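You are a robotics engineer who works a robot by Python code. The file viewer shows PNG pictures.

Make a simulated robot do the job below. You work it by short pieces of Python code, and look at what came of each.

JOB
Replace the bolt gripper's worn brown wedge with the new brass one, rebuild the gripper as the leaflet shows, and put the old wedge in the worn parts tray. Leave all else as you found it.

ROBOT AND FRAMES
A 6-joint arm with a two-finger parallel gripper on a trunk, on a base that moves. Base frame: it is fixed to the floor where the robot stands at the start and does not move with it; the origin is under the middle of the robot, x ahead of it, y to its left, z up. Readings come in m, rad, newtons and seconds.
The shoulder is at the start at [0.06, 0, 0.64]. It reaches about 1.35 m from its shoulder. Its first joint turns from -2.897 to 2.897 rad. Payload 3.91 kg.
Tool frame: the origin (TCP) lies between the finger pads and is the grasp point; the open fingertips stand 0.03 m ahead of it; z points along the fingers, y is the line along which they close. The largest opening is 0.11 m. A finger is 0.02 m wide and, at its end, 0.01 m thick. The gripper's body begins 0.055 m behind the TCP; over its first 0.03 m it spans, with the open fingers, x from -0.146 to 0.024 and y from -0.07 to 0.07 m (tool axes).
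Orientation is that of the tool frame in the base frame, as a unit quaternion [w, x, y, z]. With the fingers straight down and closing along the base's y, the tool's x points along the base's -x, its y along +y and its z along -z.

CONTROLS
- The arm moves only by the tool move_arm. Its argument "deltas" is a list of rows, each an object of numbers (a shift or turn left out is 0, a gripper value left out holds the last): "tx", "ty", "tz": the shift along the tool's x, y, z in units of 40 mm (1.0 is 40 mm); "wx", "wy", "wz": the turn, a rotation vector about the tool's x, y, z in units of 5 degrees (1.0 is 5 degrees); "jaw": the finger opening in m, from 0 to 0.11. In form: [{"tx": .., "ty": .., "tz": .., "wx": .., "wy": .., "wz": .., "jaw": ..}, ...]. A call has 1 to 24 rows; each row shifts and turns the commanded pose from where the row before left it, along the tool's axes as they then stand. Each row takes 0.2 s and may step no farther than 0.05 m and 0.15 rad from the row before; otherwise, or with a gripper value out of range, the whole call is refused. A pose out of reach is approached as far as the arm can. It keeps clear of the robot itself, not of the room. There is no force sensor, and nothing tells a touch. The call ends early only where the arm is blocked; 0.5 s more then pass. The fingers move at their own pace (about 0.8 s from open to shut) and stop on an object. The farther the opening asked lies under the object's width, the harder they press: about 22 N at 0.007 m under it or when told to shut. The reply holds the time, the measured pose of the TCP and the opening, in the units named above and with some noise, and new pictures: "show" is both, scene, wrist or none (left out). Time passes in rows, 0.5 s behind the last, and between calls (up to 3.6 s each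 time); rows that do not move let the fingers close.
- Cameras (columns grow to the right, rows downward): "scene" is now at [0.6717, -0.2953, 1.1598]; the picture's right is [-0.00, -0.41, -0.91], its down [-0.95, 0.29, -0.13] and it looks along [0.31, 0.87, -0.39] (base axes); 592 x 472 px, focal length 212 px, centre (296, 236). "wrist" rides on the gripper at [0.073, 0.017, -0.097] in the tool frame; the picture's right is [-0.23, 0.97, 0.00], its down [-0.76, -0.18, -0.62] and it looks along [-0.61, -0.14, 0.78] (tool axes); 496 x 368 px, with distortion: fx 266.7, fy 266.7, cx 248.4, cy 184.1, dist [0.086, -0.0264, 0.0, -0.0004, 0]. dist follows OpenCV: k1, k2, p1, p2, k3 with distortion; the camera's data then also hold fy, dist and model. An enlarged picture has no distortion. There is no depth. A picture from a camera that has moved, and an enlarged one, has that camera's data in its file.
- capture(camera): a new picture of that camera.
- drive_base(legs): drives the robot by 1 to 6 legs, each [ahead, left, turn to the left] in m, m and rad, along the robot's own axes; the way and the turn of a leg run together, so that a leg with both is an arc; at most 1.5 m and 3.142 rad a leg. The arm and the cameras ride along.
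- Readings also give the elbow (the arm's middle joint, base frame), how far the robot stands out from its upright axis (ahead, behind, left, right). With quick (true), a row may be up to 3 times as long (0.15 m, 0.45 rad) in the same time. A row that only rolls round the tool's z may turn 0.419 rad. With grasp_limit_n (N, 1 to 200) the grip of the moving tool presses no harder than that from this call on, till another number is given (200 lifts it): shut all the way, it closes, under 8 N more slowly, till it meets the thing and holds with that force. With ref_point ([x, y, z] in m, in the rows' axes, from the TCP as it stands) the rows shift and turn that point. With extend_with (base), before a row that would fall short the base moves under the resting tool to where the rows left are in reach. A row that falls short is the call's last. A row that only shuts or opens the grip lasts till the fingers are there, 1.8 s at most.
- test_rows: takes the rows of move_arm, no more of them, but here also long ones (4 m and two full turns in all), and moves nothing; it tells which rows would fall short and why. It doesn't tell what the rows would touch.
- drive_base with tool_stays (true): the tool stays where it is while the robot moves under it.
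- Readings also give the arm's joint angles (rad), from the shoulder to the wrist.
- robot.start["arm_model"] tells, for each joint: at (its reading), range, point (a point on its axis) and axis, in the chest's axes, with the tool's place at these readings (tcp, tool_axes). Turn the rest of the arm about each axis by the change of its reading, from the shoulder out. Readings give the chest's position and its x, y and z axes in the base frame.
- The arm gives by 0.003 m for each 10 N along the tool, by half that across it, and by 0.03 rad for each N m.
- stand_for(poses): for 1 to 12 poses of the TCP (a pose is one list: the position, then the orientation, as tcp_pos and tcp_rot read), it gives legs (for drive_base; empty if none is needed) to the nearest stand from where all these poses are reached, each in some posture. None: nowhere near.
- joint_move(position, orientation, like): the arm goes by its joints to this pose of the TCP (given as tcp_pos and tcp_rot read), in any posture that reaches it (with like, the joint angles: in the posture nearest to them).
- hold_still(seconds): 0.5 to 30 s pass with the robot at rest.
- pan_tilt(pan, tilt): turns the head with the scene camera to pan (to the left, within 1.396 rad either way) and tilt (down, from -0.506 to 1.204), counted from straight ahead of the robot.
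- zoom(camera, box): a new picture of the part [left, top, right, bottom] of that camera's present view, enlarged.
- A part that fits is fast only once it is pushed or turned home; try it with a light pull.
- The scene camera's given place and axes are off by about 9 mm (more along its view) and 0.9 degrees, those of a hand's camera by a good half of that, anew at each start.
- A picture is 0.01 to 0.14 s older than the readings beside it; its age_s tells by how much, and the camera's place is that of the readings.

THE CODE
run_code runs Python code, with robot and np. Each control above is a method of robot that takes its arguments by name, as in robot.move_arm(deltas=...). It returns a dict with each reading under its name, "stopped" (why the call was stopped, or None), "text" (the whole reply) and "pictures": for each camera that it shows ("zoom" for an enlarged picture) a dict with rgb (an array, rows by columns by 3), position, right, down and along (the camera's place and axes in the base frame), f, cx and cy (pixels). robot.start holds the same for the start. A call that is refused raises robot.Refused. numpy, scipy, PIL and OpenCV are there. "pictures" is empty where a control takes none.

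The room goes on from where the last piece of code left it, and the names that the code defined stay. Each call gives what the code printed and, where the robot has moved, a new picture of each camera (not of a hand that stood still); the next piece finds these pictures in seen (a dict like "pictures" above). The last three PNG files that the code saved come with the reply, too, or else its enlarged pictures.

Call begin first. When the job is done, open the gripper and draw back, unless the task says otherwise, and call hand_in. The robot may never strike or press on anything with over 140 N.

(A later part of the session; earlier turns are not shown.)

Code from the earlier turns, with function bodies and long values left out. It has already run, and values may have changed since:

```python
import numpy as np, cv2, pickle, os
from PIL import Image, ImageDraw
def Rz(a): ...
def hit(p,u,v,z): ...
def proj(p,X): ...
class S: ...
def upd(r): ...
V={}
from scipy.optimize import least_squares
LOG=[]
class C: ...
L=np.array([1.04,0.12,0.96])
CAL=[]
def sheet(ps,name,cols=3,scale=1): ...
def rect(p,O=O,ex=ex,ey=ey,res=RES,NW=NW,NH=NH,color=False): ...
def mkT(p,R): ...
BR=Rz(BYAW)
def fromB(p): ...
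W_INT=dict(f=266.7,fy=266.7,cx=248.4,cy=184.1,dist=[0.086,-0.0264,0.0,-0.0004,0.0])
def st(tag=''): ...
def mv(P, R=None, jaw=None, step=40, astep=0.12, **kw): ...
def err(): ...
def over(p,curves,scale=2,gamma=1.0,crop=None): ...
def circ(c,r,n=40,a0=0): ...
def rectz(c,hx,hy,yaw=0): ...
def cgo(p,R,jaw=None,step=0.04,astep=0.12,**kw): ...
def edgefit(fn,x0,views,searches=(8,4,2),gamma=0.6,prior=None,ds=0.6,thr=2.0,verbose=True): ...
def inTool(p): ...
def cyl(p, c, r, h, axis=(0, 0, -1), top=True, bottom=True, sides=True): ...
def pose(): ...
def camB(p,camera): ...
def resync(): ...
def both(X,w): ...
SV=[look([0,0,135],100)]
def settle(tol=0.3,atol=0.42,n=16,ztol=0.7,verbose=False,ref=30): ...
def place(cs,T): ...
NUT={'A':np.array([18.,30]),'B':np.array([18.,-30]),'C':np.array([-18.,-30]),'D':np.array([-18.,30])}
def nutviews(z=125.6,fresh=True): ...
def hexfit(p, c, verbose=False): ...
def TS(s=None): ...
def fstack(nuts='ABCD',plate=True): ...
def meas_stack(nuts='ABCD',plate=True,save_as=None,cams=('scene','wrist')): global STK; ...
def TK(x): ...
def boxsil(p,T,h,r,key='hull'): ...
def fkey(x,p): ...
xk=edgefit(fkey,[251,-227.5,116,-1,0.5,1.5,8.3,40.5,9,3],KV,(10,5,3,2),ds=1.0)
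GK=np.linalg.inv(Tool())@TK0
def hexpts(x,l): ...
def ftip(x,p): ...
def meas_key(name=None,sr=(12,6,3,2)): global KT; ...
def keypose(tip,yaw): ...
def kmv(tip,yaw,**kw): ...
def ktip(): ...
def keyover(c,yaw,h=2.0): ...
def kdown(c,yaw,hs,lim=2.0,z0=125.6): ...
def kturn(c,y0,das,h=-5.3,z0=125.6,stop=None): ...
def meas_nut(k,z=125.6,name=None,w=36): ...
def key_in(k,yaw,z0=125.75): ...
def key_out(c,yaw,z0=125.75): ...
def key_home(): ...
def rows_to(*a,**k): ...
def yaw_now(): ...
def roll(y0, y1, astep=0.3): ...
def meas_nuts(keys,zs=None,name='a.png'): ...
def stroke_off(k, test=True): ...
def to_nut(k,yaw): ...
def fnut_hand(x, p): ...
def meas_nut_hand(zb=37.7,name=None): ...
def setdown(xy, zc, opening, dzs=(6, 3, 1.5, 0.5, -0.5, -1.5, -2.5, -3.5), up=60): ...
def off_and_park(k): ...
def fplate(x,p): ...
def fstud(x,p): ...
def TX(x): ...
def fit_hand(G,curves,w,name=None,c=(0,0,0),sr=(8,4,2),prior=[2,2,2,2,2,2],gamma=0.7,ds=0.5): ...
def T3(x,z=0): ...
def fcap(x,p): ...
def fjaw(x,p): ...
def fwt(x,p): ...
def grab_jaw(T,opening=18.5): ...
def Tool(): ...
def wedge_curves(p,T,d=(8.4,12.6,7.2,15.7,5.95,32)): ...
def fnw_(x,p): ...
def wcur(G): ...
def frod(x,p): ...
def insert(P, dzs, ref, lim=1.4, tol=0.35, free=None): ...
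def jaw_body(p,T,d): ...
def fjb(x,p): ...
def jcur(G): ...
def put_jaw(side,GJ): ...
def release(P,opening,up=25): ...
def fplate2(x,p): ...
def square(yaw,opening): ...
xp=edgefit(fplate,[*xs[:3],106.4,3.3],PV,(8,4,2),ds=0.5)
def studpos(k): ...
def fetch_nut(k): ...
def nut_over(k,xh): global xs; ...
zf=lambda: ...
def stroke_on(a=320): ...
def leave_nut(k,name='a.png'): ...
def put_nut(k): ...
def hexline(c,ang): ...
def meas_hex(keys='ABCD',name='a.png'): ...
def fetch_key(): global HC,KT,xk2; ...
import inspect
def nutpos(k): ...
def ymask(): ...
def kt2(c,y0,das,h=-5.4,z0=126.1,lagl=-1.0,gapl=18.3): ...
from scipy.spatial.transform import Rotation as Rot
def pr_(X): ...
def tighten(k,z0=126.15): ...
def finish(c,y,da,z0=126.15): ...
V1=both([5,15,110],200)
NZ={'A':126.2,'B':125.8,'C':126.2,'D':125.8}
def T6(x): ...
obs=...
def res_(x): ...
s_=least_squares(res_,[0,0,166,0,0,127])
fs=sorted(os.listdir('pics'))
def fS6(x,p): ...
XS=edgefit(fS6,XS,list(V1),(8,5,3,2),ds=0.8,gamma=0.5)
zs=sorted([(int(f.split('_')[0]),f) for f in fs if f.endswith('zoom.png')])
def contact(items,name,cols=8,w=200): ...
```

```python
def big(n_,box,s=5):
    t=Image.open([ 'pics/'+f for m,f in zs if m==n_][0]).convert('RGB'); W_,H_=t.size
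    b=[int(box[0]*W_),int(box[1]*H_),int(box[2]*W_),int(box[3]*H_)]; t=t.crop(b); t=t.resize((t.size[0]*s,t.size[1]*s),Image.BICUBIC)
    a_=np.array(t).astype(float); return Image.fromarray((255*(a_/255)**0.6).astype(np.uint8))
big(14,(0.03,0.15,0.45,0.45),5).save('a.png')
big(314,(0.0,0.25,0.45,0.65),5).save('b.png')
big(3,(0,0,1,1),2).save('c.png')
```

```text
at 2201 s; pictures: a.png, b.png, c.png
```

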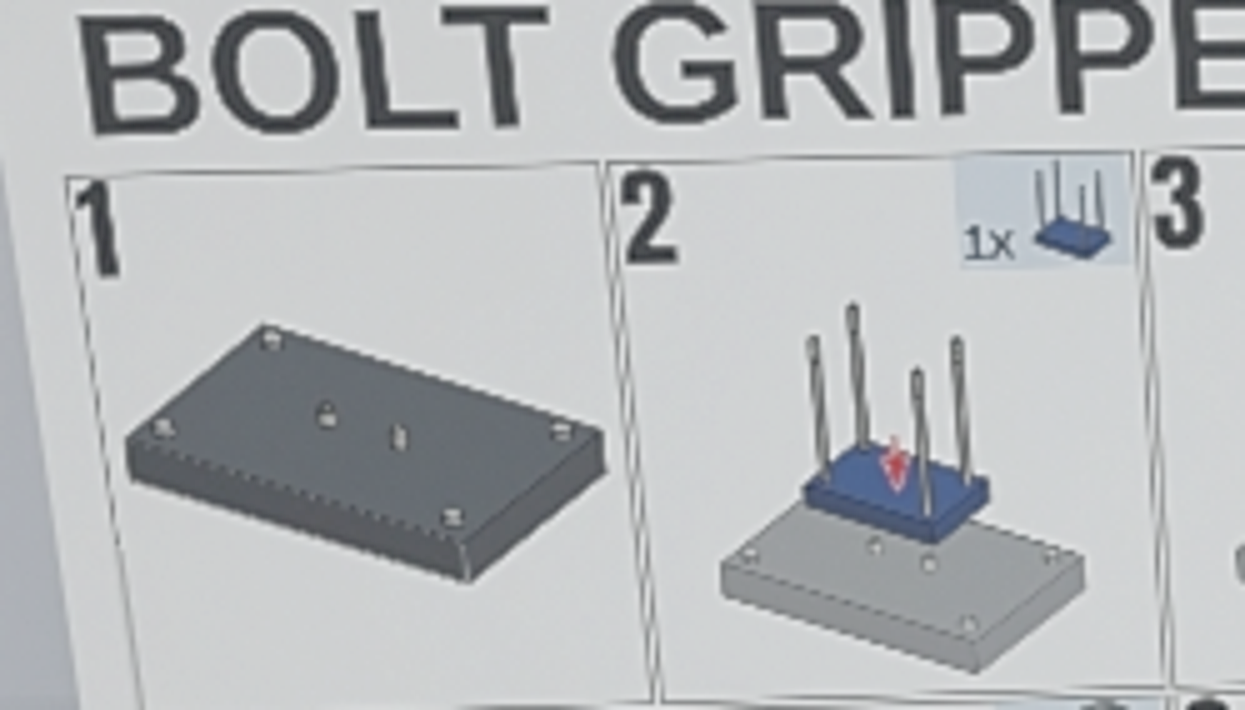

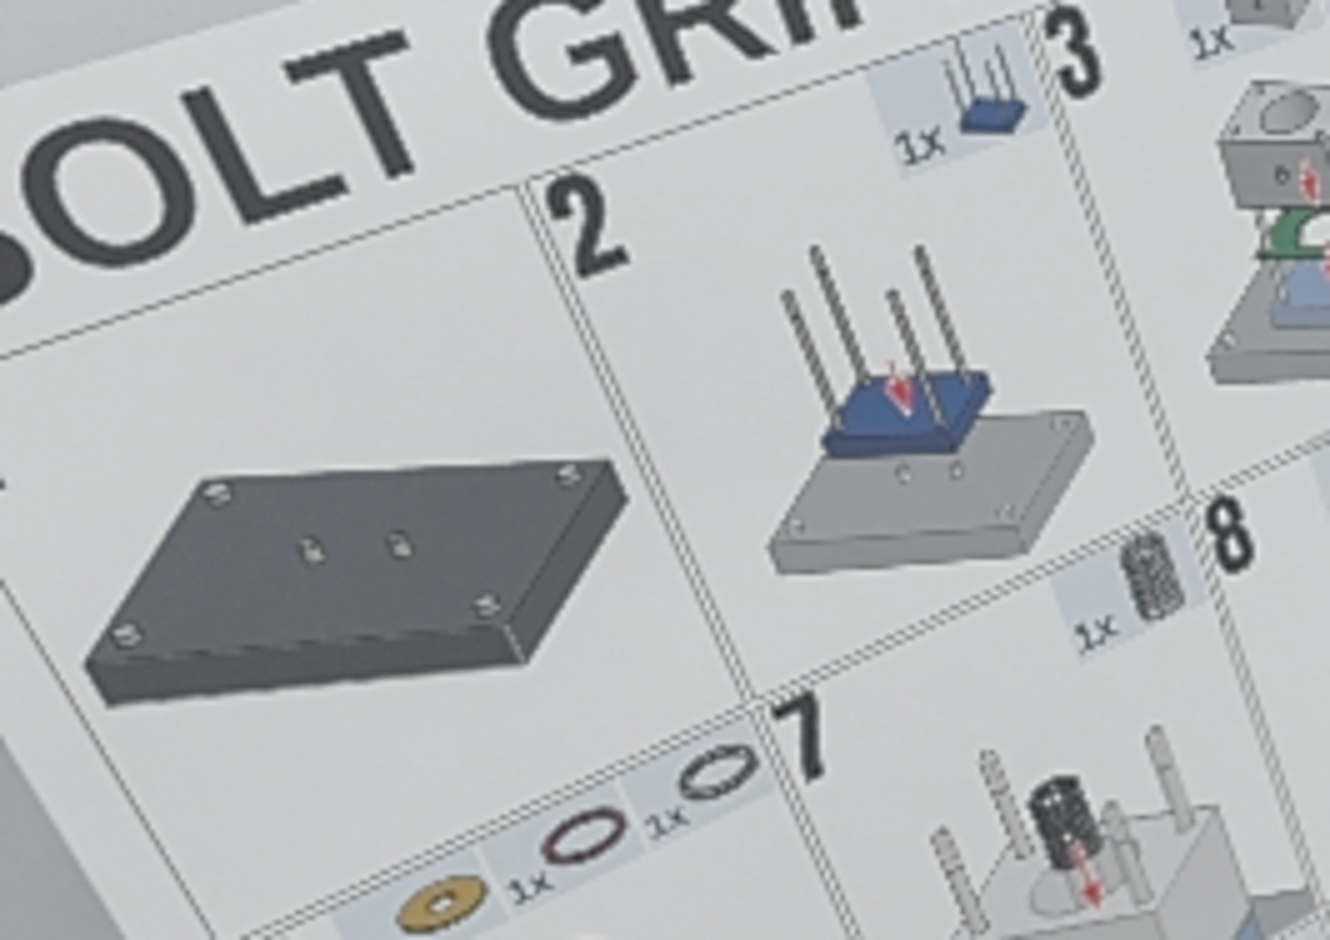

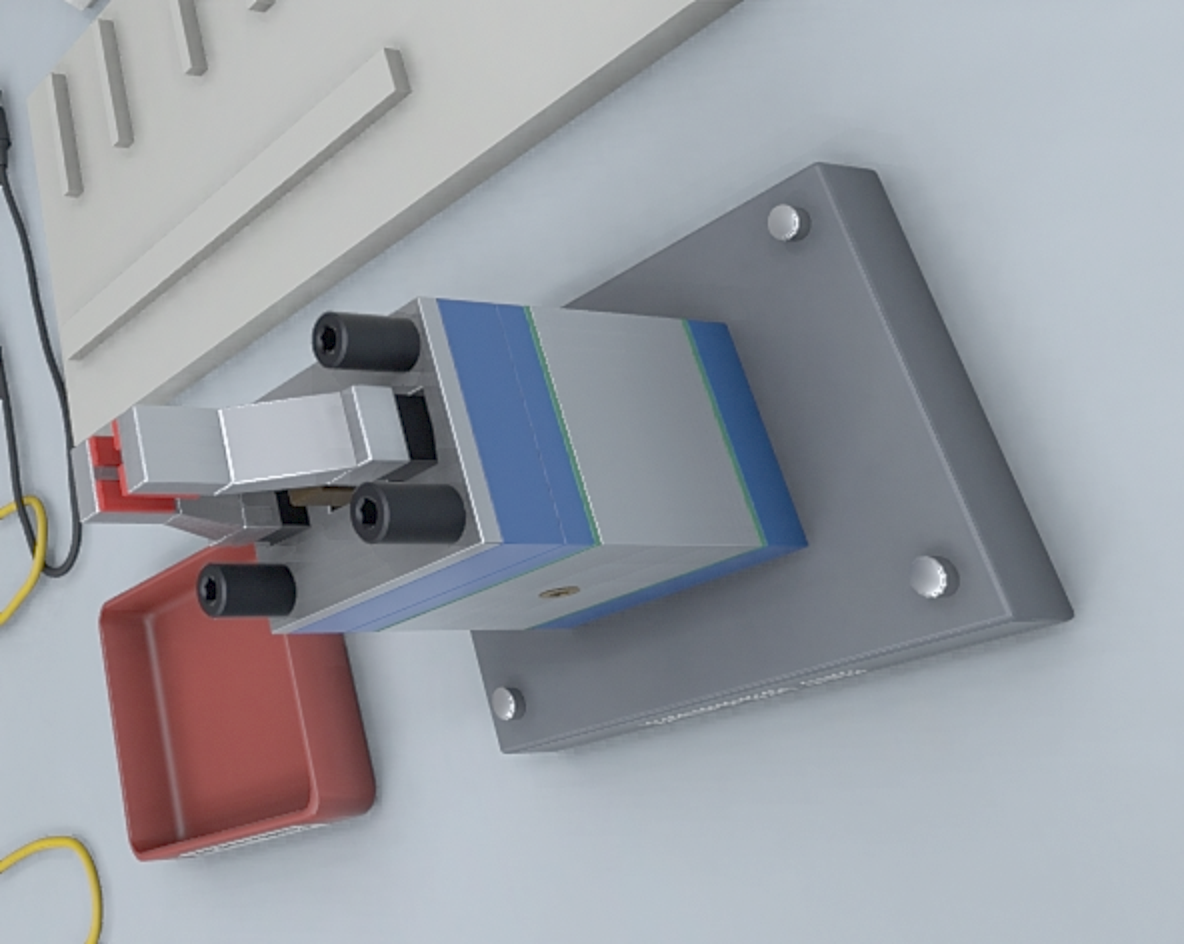

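```python
def fbase(x,p):
    T=mkT([x[0],x[1],0],Rz(np.radians(x[2]))); return place([rectz([0,0,x[3]],x[4],x[5])],T)
# corners of the base's top face in the scene view
cs=[(322,36),(666,236),(531,436),(204,266)]
for zb in (10,15,20):
    print(zb,[np.round(hit(V1[0],np.array(uv)/1.3,zb)[:2],1) if True else 0 for uv in cs]) if 0 else None
def hitz(p,uv,z):
    r_=least_squares(lambda q:proj(p,np.array([[q[0],q[1],z]]))[0]-np.array(uv),[0,0]); return r_.x
for zb in (10,15,20):
    print(zb,[np.round(hitz(V1[0],np.array(uv)/1.3,zb),1) for uv in cs],[np.round(hitz(V1[1],np.array(uv)/1.3,zb),1) for uv in [(842-770,198),(1286-770,48)]])
upd(robot.hold_still(seconds=0.5)); pose()
V3=both([5,15,100],230)
XS2=edgefit(fS6,XS,list(V3),(5,3,2),ds=0.8,gamma=0.5); print(XS2-XS)
sheet([over(p,fS6(XS2,p),1,0.6) for p in V3],'a.png',2,1.3)
V4=both(XS2[:3],40); sheet([over(p,[],1,0.5) for p in V4],'b.png',2,1.3)
```

```text
10 [array([49.2, 74. ]), array([ 49.6, -75.6]), array([-50.5, -76. ]), array([-50.9,  74.6])] [array([ 51.3, -74.6]), array([-49.6,  75.5])]
15 [array([49.6, 73.4]), array([ 49.9, -73.7]), array([-48.3, -74.1]), array([-48.8,  74. ])] [array([ 49.6, -73.9]), array([-50. ,  74.2])]
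20 [array([50. , 72.7]), array([ 50.3, -71.8]), array([-46.2, -72.1]), array([-46.6,  73.3])] [array([ 47.8, -73.2]), array([-50.4,  72.8])]
fit [ -7.92  -4.62 164.93  21.65   9.54 117.97] n 1026 med 0.47 inl 0.79
[ 0.34903919 -0.17173721 -0.47775821  1.01948889  0.47573578  0.08008925]
at 2202 s; pictures: scene, wrist, a.png, b.png
```

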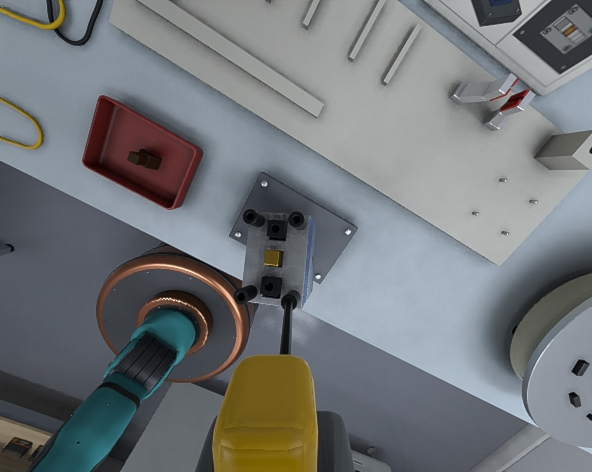

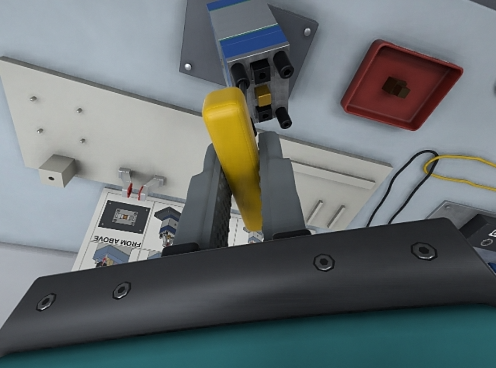

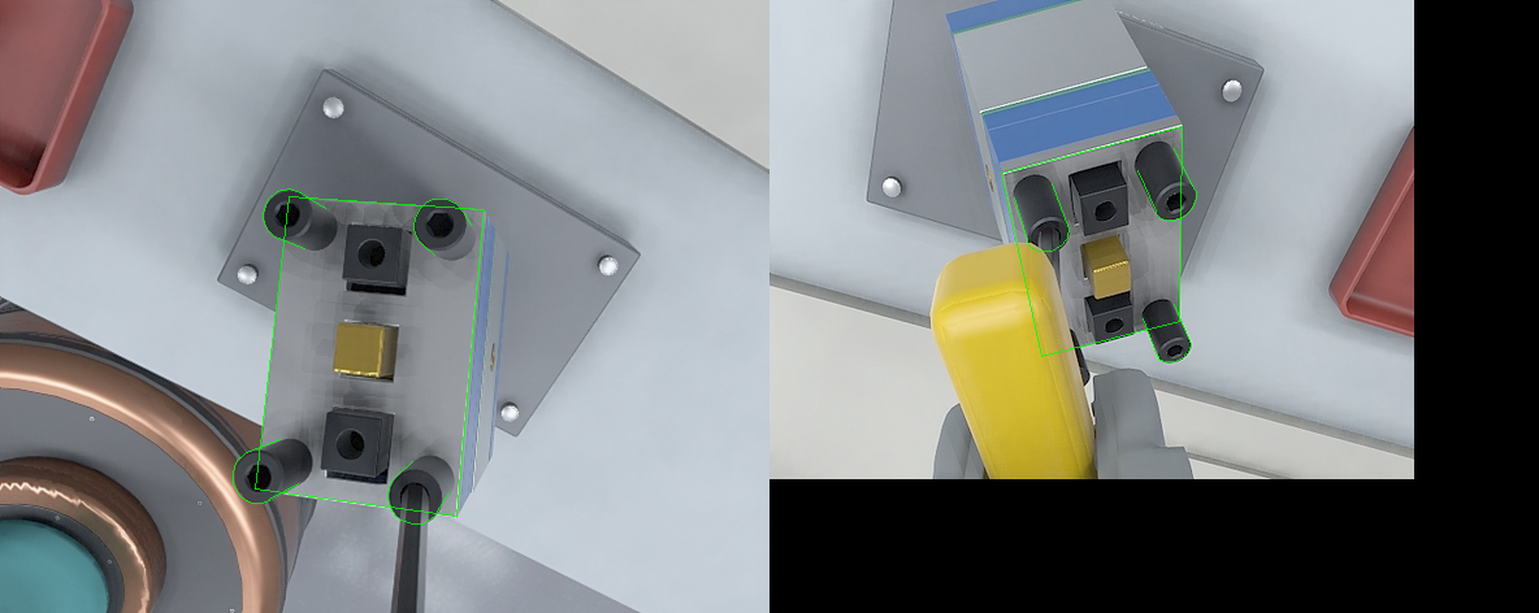

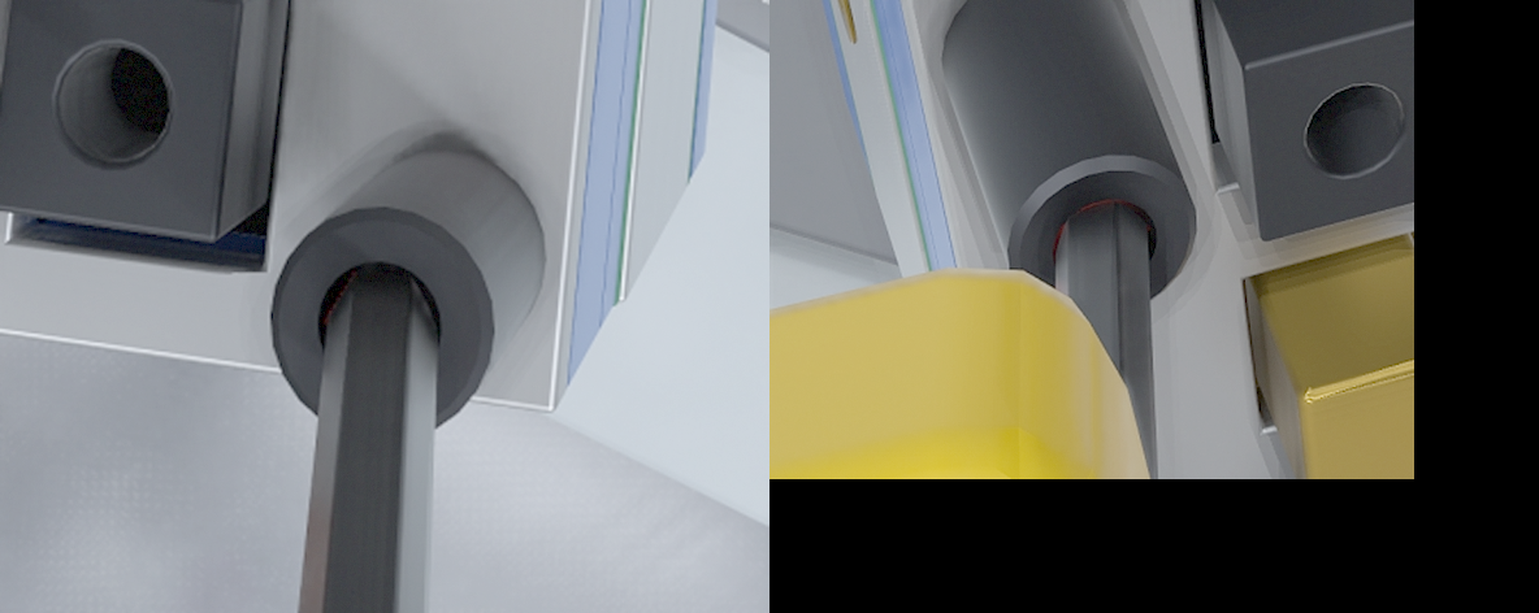

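```python
src_=open('lib3.py').read()+open('lib4.py').read()+open('lib2.py').read()+open('lib.py').read()
import json
fs=sorted(os.listdir('pics')); 
sc_=sorted([int(f.split('_')[0]) for f in fs if f.endswith('scene.png')]); zs=sorted([(int(f.split('_')[0]),f) for f in fs if f.endswith('zoom.png')])
print(sc_[-60:]); print([m for m,f in zs][-60:]); print(open('pics/%d_scene.json'%sc_[-1]).read()[:600])
contact([(m,'%d_scene.png'%m) for m in sc_[-64:]],'a.png')
```

```text
[5841, 5842, 5843, 5847, 5848, 5849, 5853, 5854, 5855, 5859, 5860, 5861, 5865, 5866, 5867, 5871, 5872, 5873, 5877, 5878, 5879, 5883, 5884, 5885, 5889, 5890, 5891, 5895, 5896, 5897, 5899, 5900, 5903, 5904, 5905, 5909, 5910, 5911, 5915, 5916, 5917, 5927, 5930, 5933, 5935, 5936, 5939, 5942, 5945, 5948, 5951, 5960, 5961, 5962, 5963, 5966, 5970, 5971, 5974, 5977]
[5063, 5064, 5074, 5075, 5077, 5078, 5080, 5081, 5083, 5084, 5086, 5087, 5344, 5345, 5347, 5348, 5559, 5560, 5564, 5565, 5567, 5568, 5570, 5571, 5573, 5574, 5576, 5577, 5578, 5579, 5580, 5581, 5582, 5583, 5937, 5938, 5940, 5941, 5943, 5944, 5946, 5947, 5949, 5950, 5952, 5953, 5954, 5955, 5956, 5957, 5958, 5959, 5964, 5965, 5967, 5968, 5972, 5973, 5975, 5976]
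{"position": [0.7563, 0.0541, 1.1282], "right": [0.6924, -0.7214, -0.0077], "down": [-0.69, -0.6653, 0.2851], "along": [-0.2108, -0.192, -0.9585], "f": 211.8, "cx": 296.0, "cy": 236.0, "age_s": 0.026}
at 2202 s; pictures: a.png
```

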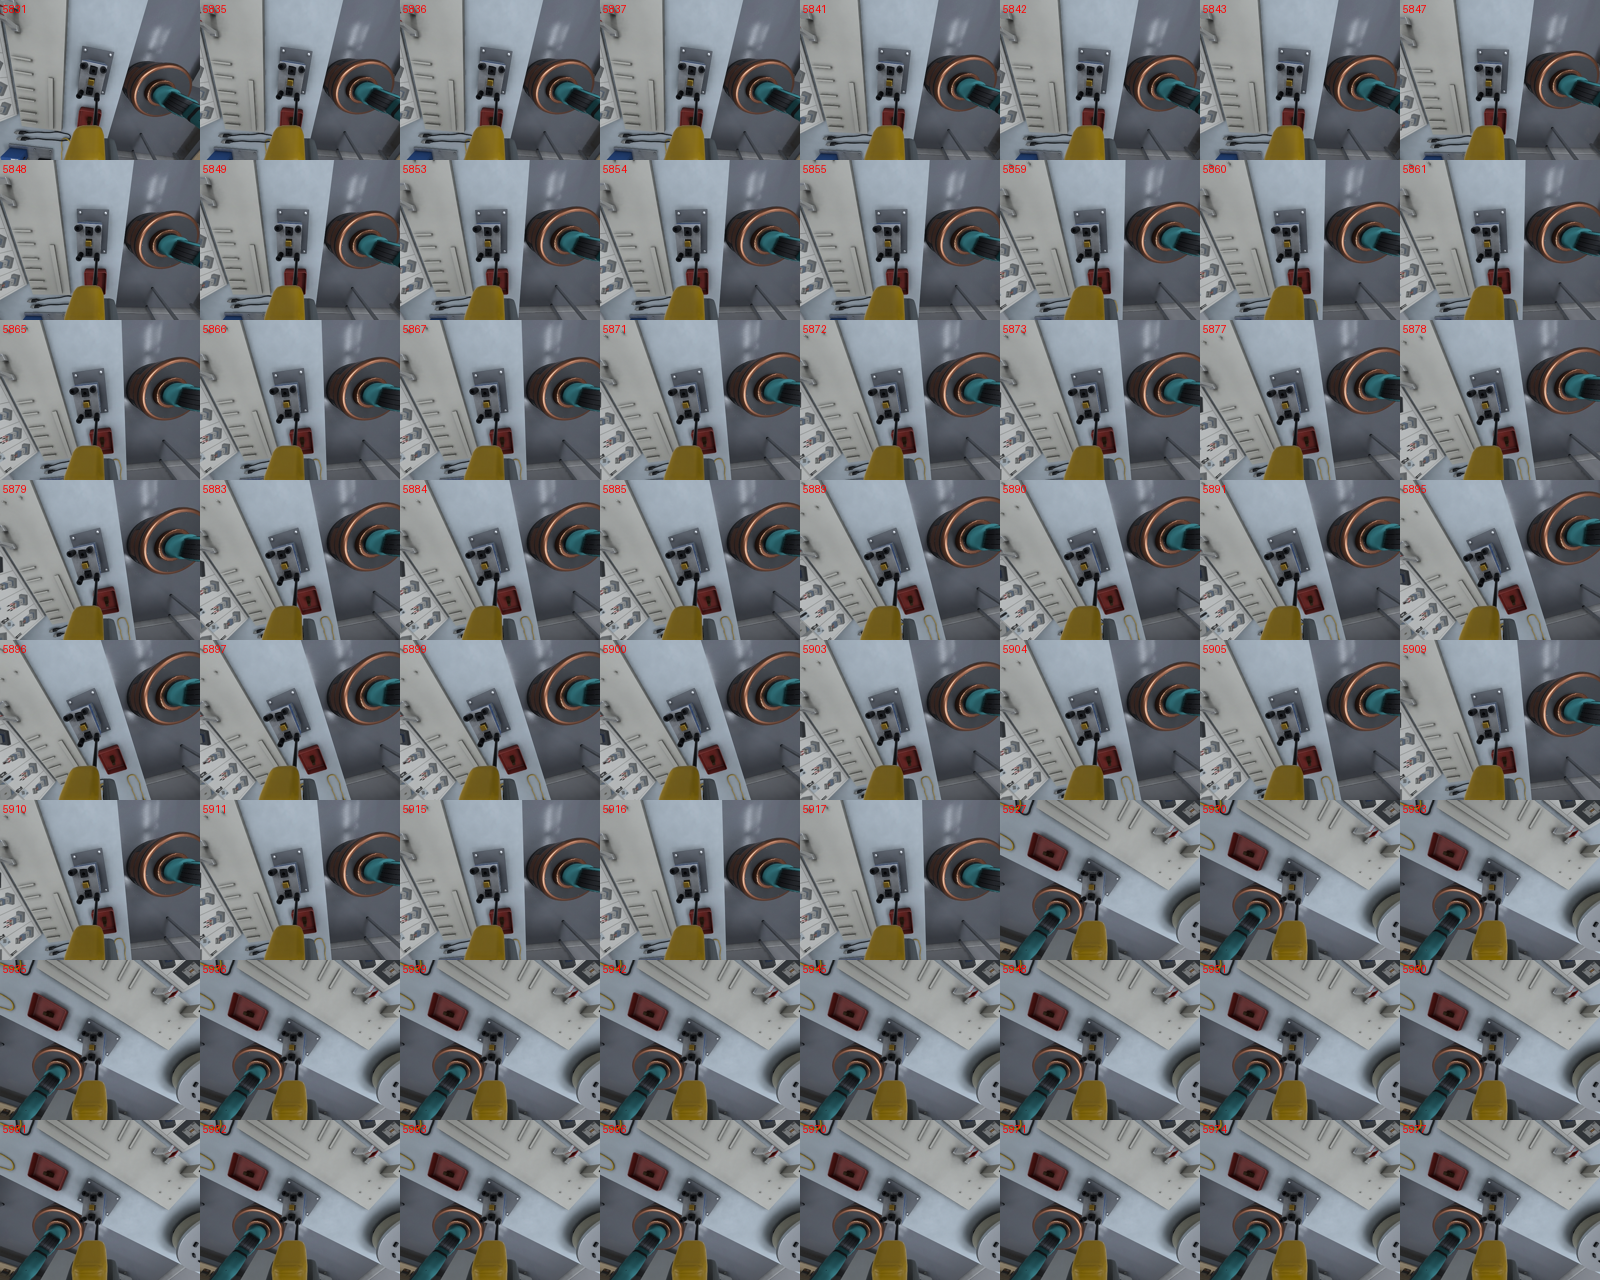

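```python
ims=[]
for m in (5927,5930,5933,5935,5962,5970,5977):
    t=Image.open('pics/%d_scene.png'%m).convert('RGB').crop((220,190,330,400)).resize((220*1,420*1),Image.BICUBIC); ims.append(np.array(t))
    p=camB(dict(f=211.8,cx=296.,cy=236.,rgb=np.array(Image.open('pics/%d_scene.png'%m).convert('RGB'))),'scene')
    x=edgefit(fS6,XS,[p],(3,2),ds=1.5,gamma=0.5,prior=[3,3,0.3,5,5,5])
Image.fromarray((255*(np.hstack(ims)/255.)**0.6).astype(np.uint8)).save('a.png')
# key pose in tool frame, before (5583 time) and now
def keyfit(ms,mw,x0):
    ps=inTool(camB(dict(f=211.8,cx=296.,cy=236.,rgb=np.array(Image.open('pics/%d_scene.png'%ms).convert('RGB'))),'scene'))
    pw=inTool(camB(dict(W_INT,rgb=np.array(Image.open('pics/%d_wrist.png'%mw).convert('RGB'))),'wrist'))
    def f(x,p):
        T=mkT(x[:3],Rot.from_rotvec(np.radians(x[3:6])).as_matrix())@mkT([0,0,0],GK[:3,:3])
        return boxsil(p,T,xk[6:9],xk[9])+(cyl(p,(T@[0,0,-55,1])[:3],2.87,40,-T[:3,2],top=False,bottom=False) if p['cam']=='scene' else [])
    x=edgefit(f,x0,[ps,pw],(10,6,3,2),ds=1.0,prior=[5,5,10,10,10,10])
    T=mkT(x[:3],Rot.from_rotvec(np.radians(x[3:6])).as_matrix())@mkT([0,0,0],GK[:3,:3])
    print('tip',np.round((T@[0,0,-105.1,1])[:3],2)); return [over(p,f(x,p),1,0.6) for p in (ps,pw)]
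ws=sorted([int(f.split('_')[0]) for f in fs if f.endswith('wrist.png')]); print([m for m in ws if m>5550 and m<5600],ws[-5:],[m for m in sc_ if 5550<m<5600])
i1=keyfit([m for m in sc_ if m<=5585][-1],[m for m in ws if m<=5585][-1],[0,0,8,0,0,0])
i2=keyfit(5977,ws[-1],[0,0,10,0,5,0])
sheet(i1+i2,'b.png',2,1.2)
```

```text
fit [ -7.7   -4.17 166.54  18.26   7.28 117.82] n 311 med 0.31 inl 0.88
fit [ -7.88  -4.27 165.98  19.24   7.74 117.92] n 310 med 0.31 inl 0.87
fit [ -8.06  -4.32 165.65  20.08   8.02 117.87] n 312 med 0.31 inl 0.88
fit [ -8.12  -4.36 165.61  20.56   8.53 117.95] n 314 med 0.37 inl 0.83
fit [ -8.14  -4.22 165.51  21.27   8.82 118.03] n 313 med 0.32 inl 0.85
fit [ -8.25  -4.18 165.38  21.95   9.25 118.02] n 311 med 0.39 inl 0.81
fit [ -8.19  -4.16 165.37  22.25   9.4  118.12] n 312 med 0.34 inl 0.84
[5562, 5585] [5906, 5912, 5918, 5961, 5977] [5552, 5555, 5557, 5558, 5561, 5563, 5566, 5569, 5572, 5575, 5584, 5585, 5590, 5593, 5596, 5599]
fit [ 0.73  0.04  7.12 -0.06  0.88  0.42] n 249 med 0.3 inl 0.8
tip [  2.92  -0.32 112.19]
fit [0.34 0.19 9.21 0.21 5.71 0.14] n 258 med 0.29 inl 0.77
tip [ 11.37  -0.67 113.72]
at 2202 s; pictures: a.png, b.png
```

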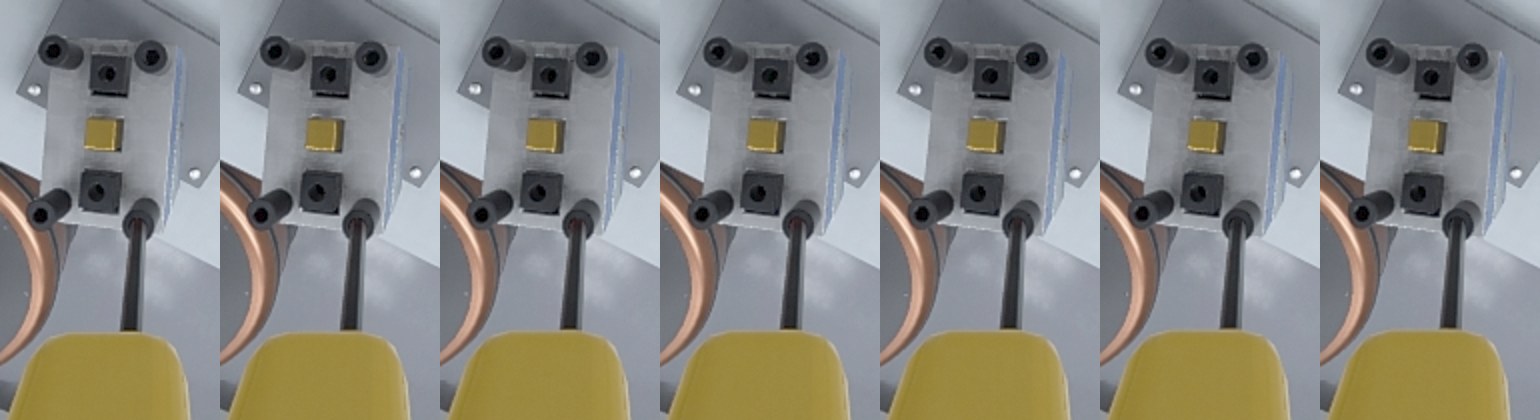

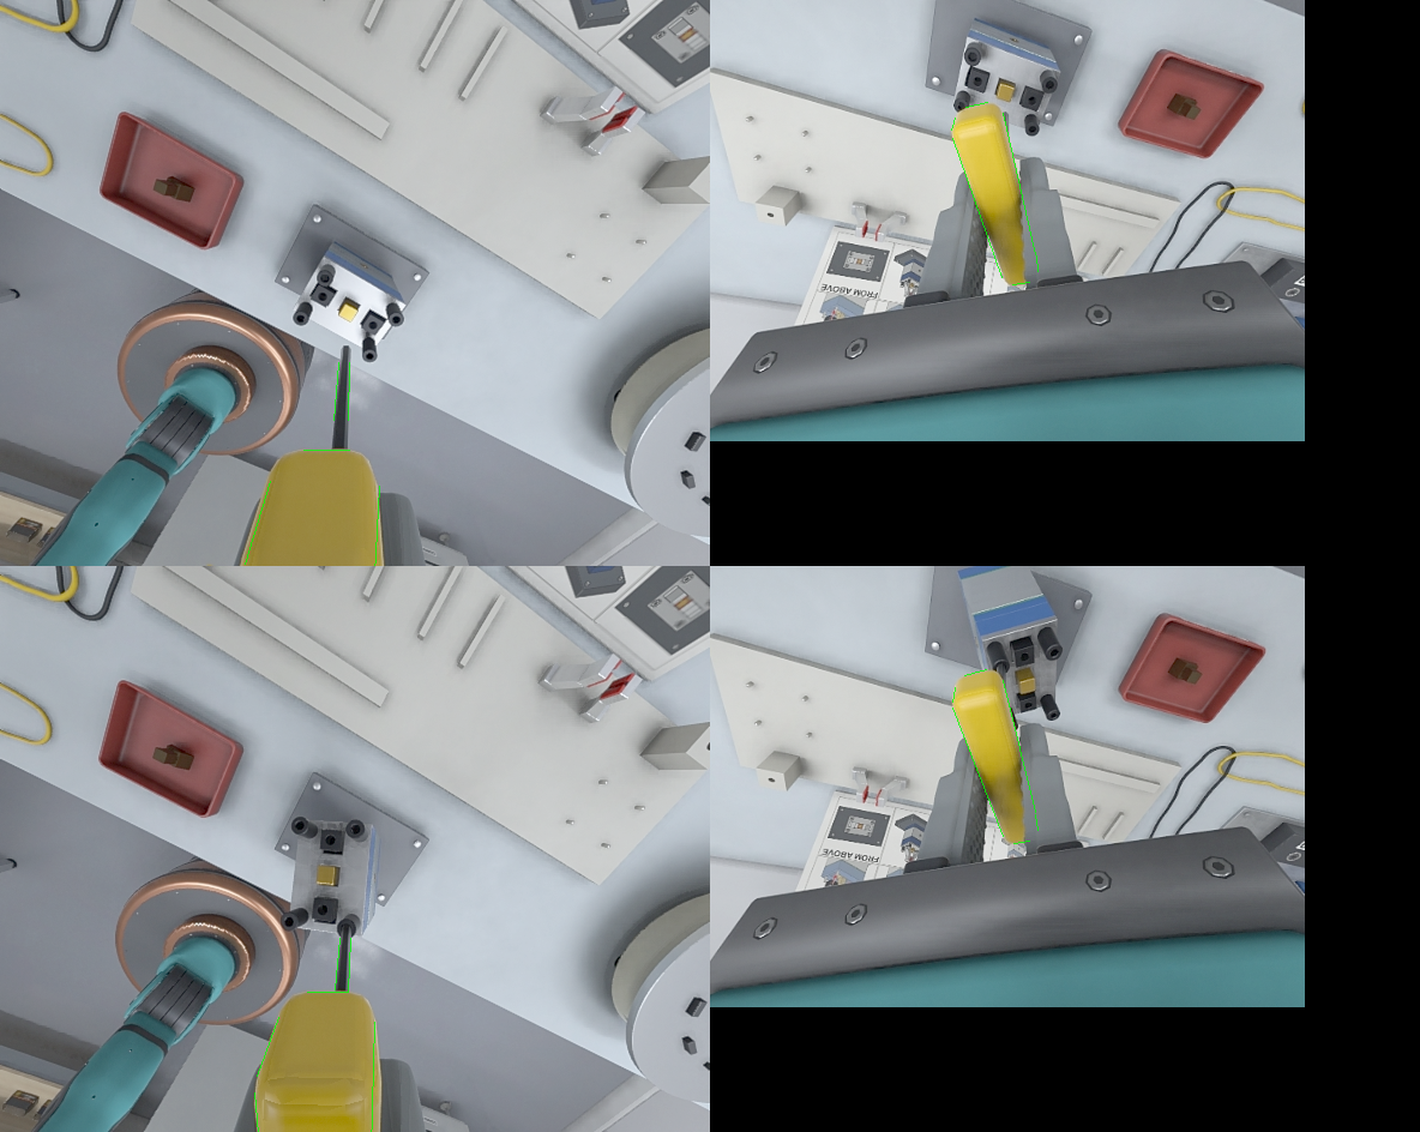

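```python
xb=edgefit(fbase,[0,0,0,14,50,75],list(V3)+list(V1),(6,3,2),ds=1.0,gamma=0.5)
def fbolts(x,p): return [circ([sx*x[0]+xb[0],sy*x[1]+xb[1],x[2]],x[3]) for sx in(1,-1) for sy in(1,-1)]
xbo=edgefit(fbolts,[40,64.5,18,4.2],list(V3)+list(V1),(8,4,2),ds=0.5,gamma=0.6)
sheet([over(p,fbase(xb,p)+fbolts(xbo,p),1,0.6) for p in V1],'a.png',2,1.3)
ZB=xb[3]
T=T6(XS2); cb=(T@[25.75,-37.75,ZB,1])[:3]; print('corner B',cb, 'C.P',C.P,'off',C.off)
i=src_.find('def cgo('); print(src_[i:src_.find('\ndef ',i+5)]); i=src_.find('def rows_to('); print(src_[i:src_.find('\ndef ',i+5)])
```

```text
fit [-0.42 -0.09  0.15 15.17 49.51 74.76] n 1558 med 0.41 inl 0.78
fit [39.21 64.26 17.95  3.78] n 611 med 0.47 inl 0.77
corner B [ 1.35037575 25.16424509 31.62210976] C.P [-1.77181802e-02 -6.90813931e-02  2.77765196e+02] off [-0.97322089  2.15497281 -0.58636548]
(p, R, jaw=None, step=0.04, astep=0.12, **kw)

at 2202 s; pictures: a.png
```

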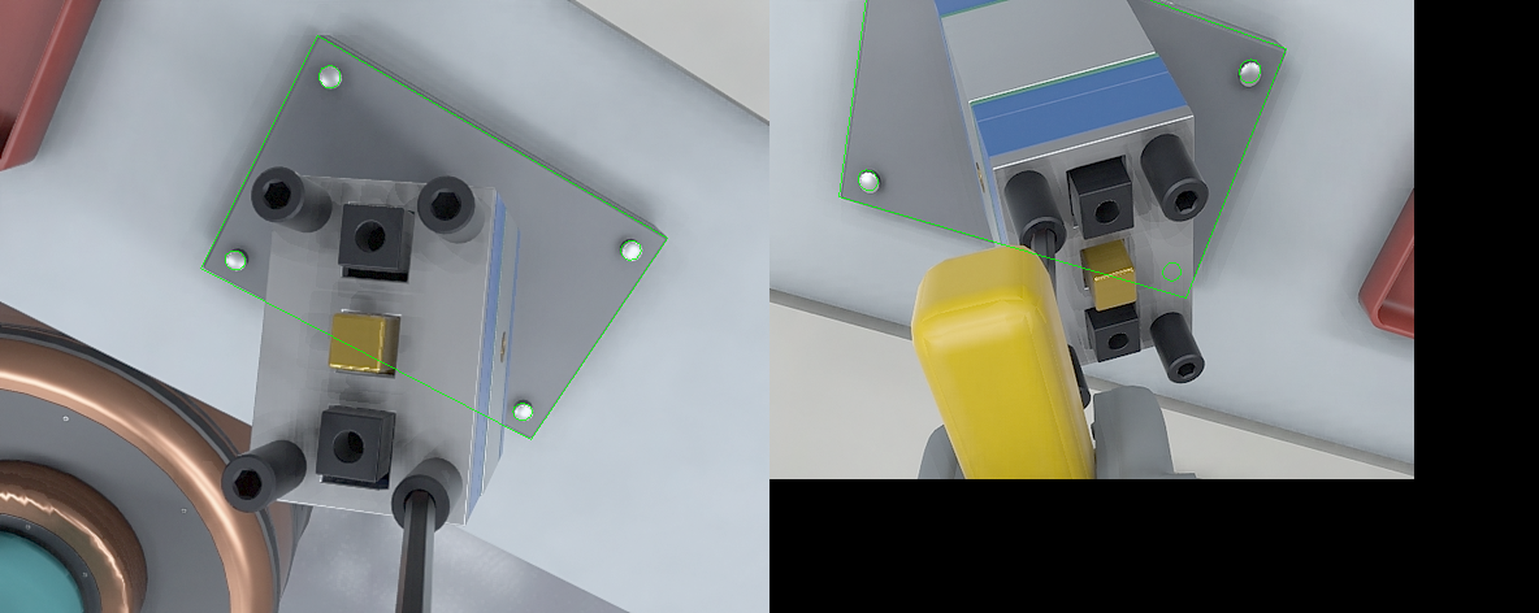

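```python
print({k:(np.round(v,4) if isinstance(v,np.ndarray) else v) for k,v in vars(C).items() if not k.startswith('__')})
import dis
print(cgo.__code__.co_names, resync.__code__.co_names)
print(fromB(C.P+C.off))
```

```text
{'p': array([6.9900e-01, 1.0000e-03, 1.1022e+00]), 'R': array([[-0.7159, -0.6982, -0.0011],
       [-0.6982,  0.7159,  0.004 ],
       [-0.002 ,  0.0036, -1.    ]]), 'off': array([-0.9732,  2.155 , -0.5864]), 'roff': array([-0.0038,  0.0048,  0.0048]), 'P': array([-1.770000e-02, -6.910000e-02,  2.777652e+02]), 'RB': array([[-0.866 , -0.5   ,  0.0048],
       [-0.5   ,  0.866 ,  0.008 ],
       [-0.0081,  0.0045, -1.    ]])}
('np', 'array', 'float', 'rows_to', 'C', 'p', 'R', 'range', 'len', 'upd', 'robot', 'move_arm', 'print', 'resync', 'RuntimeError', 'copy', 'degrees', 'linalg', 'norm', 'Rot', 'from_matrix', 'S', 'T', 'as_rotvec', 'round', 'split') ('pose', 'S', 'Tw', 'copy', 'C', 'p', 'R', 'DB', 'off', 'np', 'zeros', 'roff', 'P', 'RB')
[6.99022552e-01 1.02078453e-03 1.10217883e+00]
at 2202 s; pictures: none, as the robot has not moved
```

```python
def path(Ps,Rs=None):
    rows=[]; p0,R0=C.p.copy(),C.R.copy()
    for i,P in enumerate(Ps):
        Rb=C.RB if Rs is None else Rs[i]
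        p1=fromB(np.array(P)+C.off); R1=BR@Rot.from_rotvec(C.roff).as_matrix()@Rb
        rows+=rows_to(p0,R0,p1,R1); p0,R0=p1,R1
    r=upd(robot.move_arm(deltas=rows)); C.p,C.R=p0,R0; C.P=np.array(Ps[-1],float); C.RB=Rb.copy(); return r
def measS(x0,name='a.png',sr=(12,7,4,2)):
    c=(T6(x0)@[0,0,100,1])[:3]; vs=list(both(c,190))
    x=edgefit(fS6,x0,vs,sr,ds=0.8,gamma=0.5)
    if name: sheet([over(p,fS6(x,p),1,0.6) for p in vs],name,2,1.3)
    T=T6(x); print('corners',[np.round((T@[sx*25.75,sy*37.75,ZB,1])[:3],1) for sx,sy in((1,1),(1,-1),(-1,-1),(-1,1))])
    return x
P0=C.P.copy(); sh=np.array([24.9,-32.8,0]); dz=np.array([0,0,-17.9])
path([P0+f*sh+g*dz for f,g in zip([0.12,0.40,0.72,0.94,1.0],[0.05,0.25,0.55,0.82,1.0])])
x0=XS2.copy(); x0[:3]+=sh+[0,0,-16.3]; x0[3]+=0.5
XS3=measS(x0); print(err()); st()
```

```text
fit [ 15.9  -36.82 149.17  23.25  10.29 118.04] n 1029 med 0.5 inl 0.73
corners [array([-40.9, -38.3,  44.4]), array([ 22.8, -10.3,  15. ]), array([ 46.7, -55.1,  24.2]), array([-17.1, -83. ,  53.6])]
(array([ 0.20269708, -1.01599268, -2.45897998]), array([ 0.00128572, -0.00436302,  0.00326939]))
 t 2203.8 P [ 24.68 -31.85 262.32] ypr [29.81 -0.21  0.32] gap 17.4 q7 -0.803
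at 2204 s; pictures: scene, wrist, a.png
```

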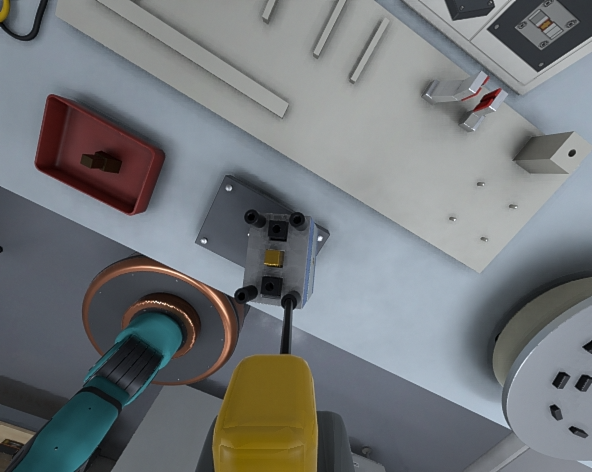

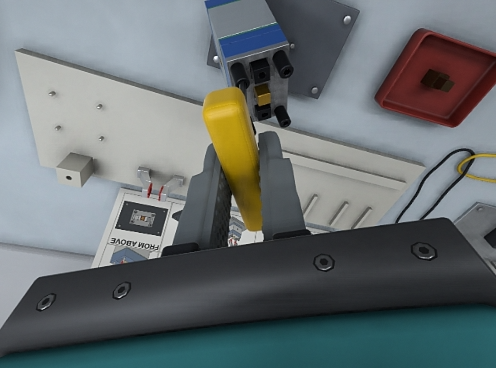

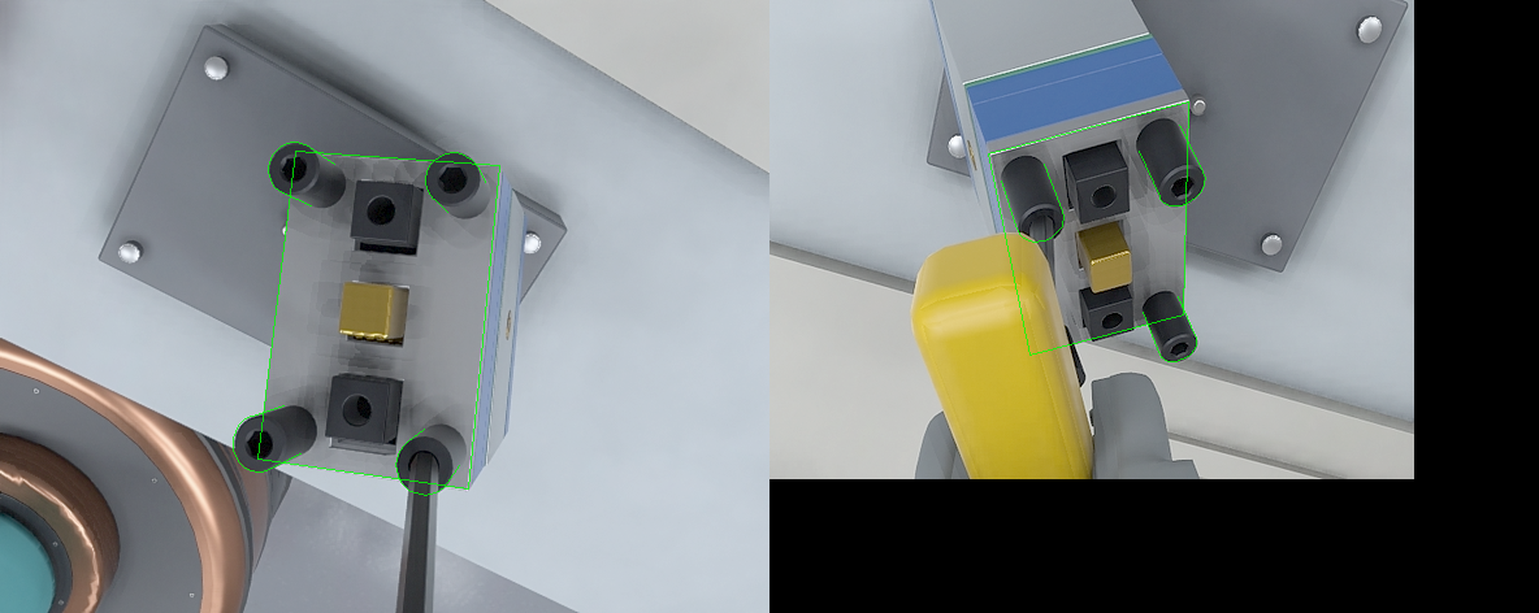

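```python
def arc(x,frac,n=4,push=0.0,yawf=117):
    T=T6(x); cb=(T@[25.75,-37.75,ZB,1])[:3]; R0=T[:3,:3]; rv=Rot.from_matrix(Rz(np.radians(yawf))@R0.T).as_rotvec()
    d0=x[:3]-cb; P0=C.P.copy(); Ps=[]
    for i in range(1,n+1):
        f=frac*i/n; d=Rot.from_rotvec(rv*f).as_matrix()@d0; Ps.append(P0+d-d0+[0,0,-push*min(1,2*i/n)])
    path(Ps)
    return np.r_[cb+d,Rot.from_matrix(Rot.from_rotvec(rv*frac).as_matrix()@R0).as_euler('xyz',degrees=True)]
x0=arc(XS3,0.33,push=2.0); print(x0)
XS4=measS(x0); print(err()); st(); print('TCP-nut',S.P-XS4[:3])
```

```text
[  4.05101253 -51.87278305 144.12052023  15.50609527   6.95076872
 117.23076545]
fit [  3.31 -51.48 145.03  13.52   4.44 114.39] n 493 med 0.89 inl 0.55
corners [array([-41.7, -33. ,  36.2]), array([25.7, -3.9, 18.6]), array([ 46.9, -50.7,  22.6]), array([-20.5, -79.8,  40.2])]
(array([-0.78025304, -0.4485532 , -0.80429703]), array([ 6.24784363e-05, -6.51742232e-03,  3.30101859e-03]))
 t 2205.2 P [ 13.82 -47.47 253.62] ypr [29.81 -0.14  0.44] gap 17.4 q7 -0.831
TCP-nut [ 10.50406991   4.00962858 108.59026935]
at 2205 s; pictures: scene, wrist, a.png
```

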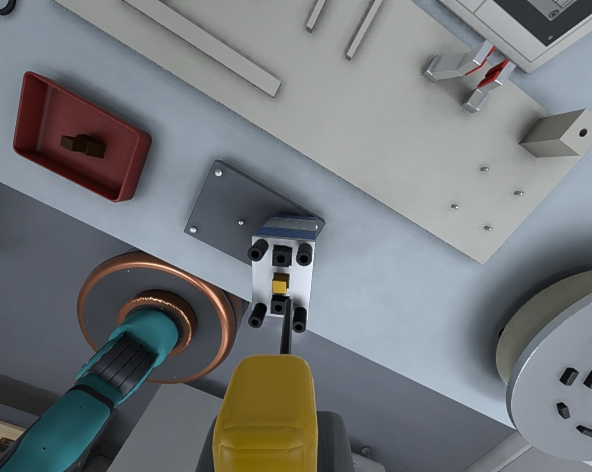

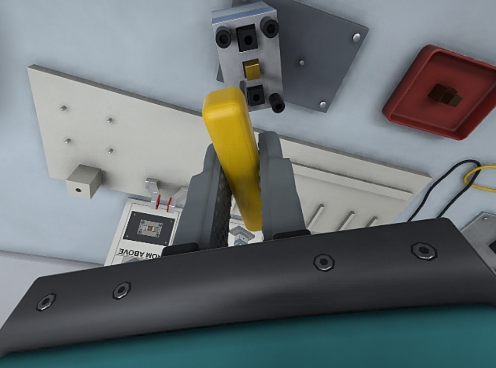

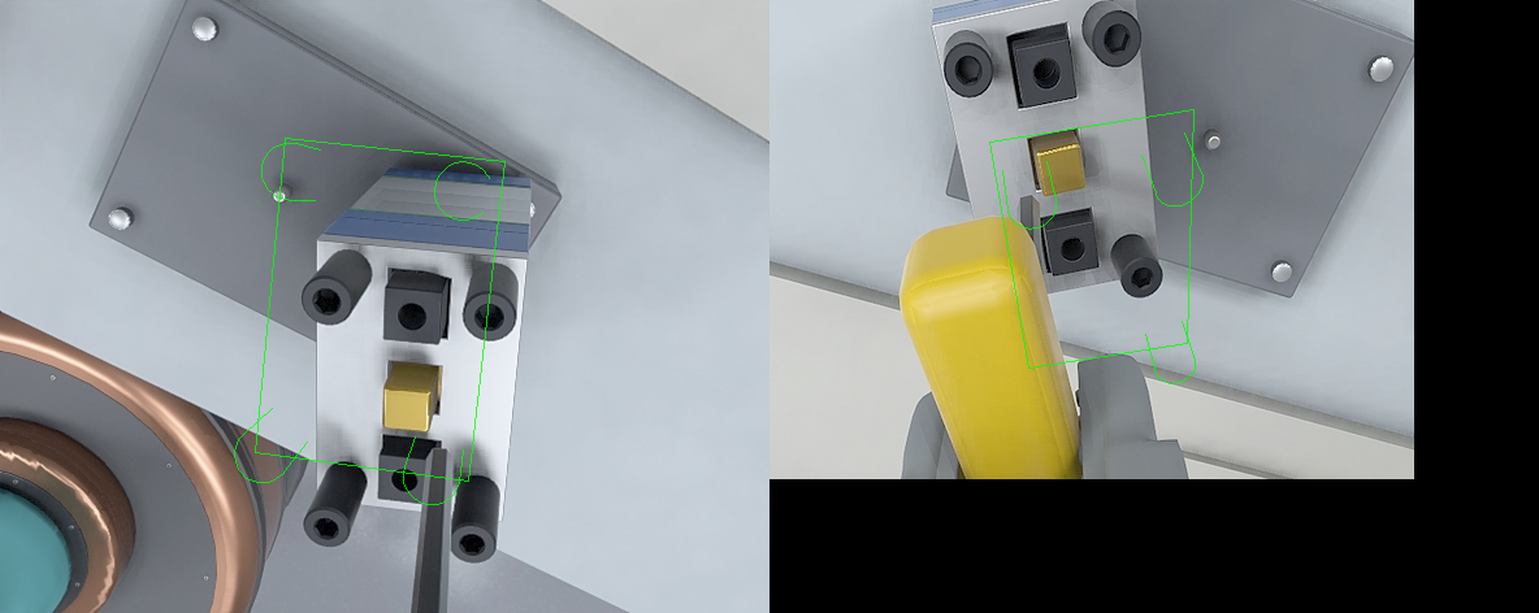

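```python
upd(robot.hold_still(seconds=1.0))
mv(C.P+[0,0,30]); settle(0.6,atol=0.6); upd(robot.hold_still(seconds=0.5))
KT=np.array([9.3,-0.8,114.3,0,2.8718]); HC=np.array([-0.4,0.2,10.2])
print(meas_key('b.png',sr=(40,25,12,6,3,2)))
x0=np.array([-17.7,-80,125.8,0,0,117.])
XS5=measS(x0,sr=(25,15,8,4,2)); st()
```

```text
fit [ 10.59  -0.63 114.28   0.     2.87] n 356 med 0.22 inl 0.97
[ 1.05897534e+01 -6.26083585e-01  1.14282517e+02  7.91890419e-08
  2.87183715e+00]
fit [-18.69 -74.18 128.8    0.31   3.69 116.37] n 1052 med 0.46 inl 0.79
corners [array([-42.4, -45.1,  15.6]), array([ 25.3, -11.6,  15.2]), array([ 48.1, -57.7,  18.5]), array([-19.6, -91.2,  18.9])]
 t 2208.6 P [ 12.67 -47.9  283.14] ypr [29.81 -0.13  0.46] gap 17.4 q7 -0.831
at 2209 s; pictures: scene, wrist, b.png, a.png
```

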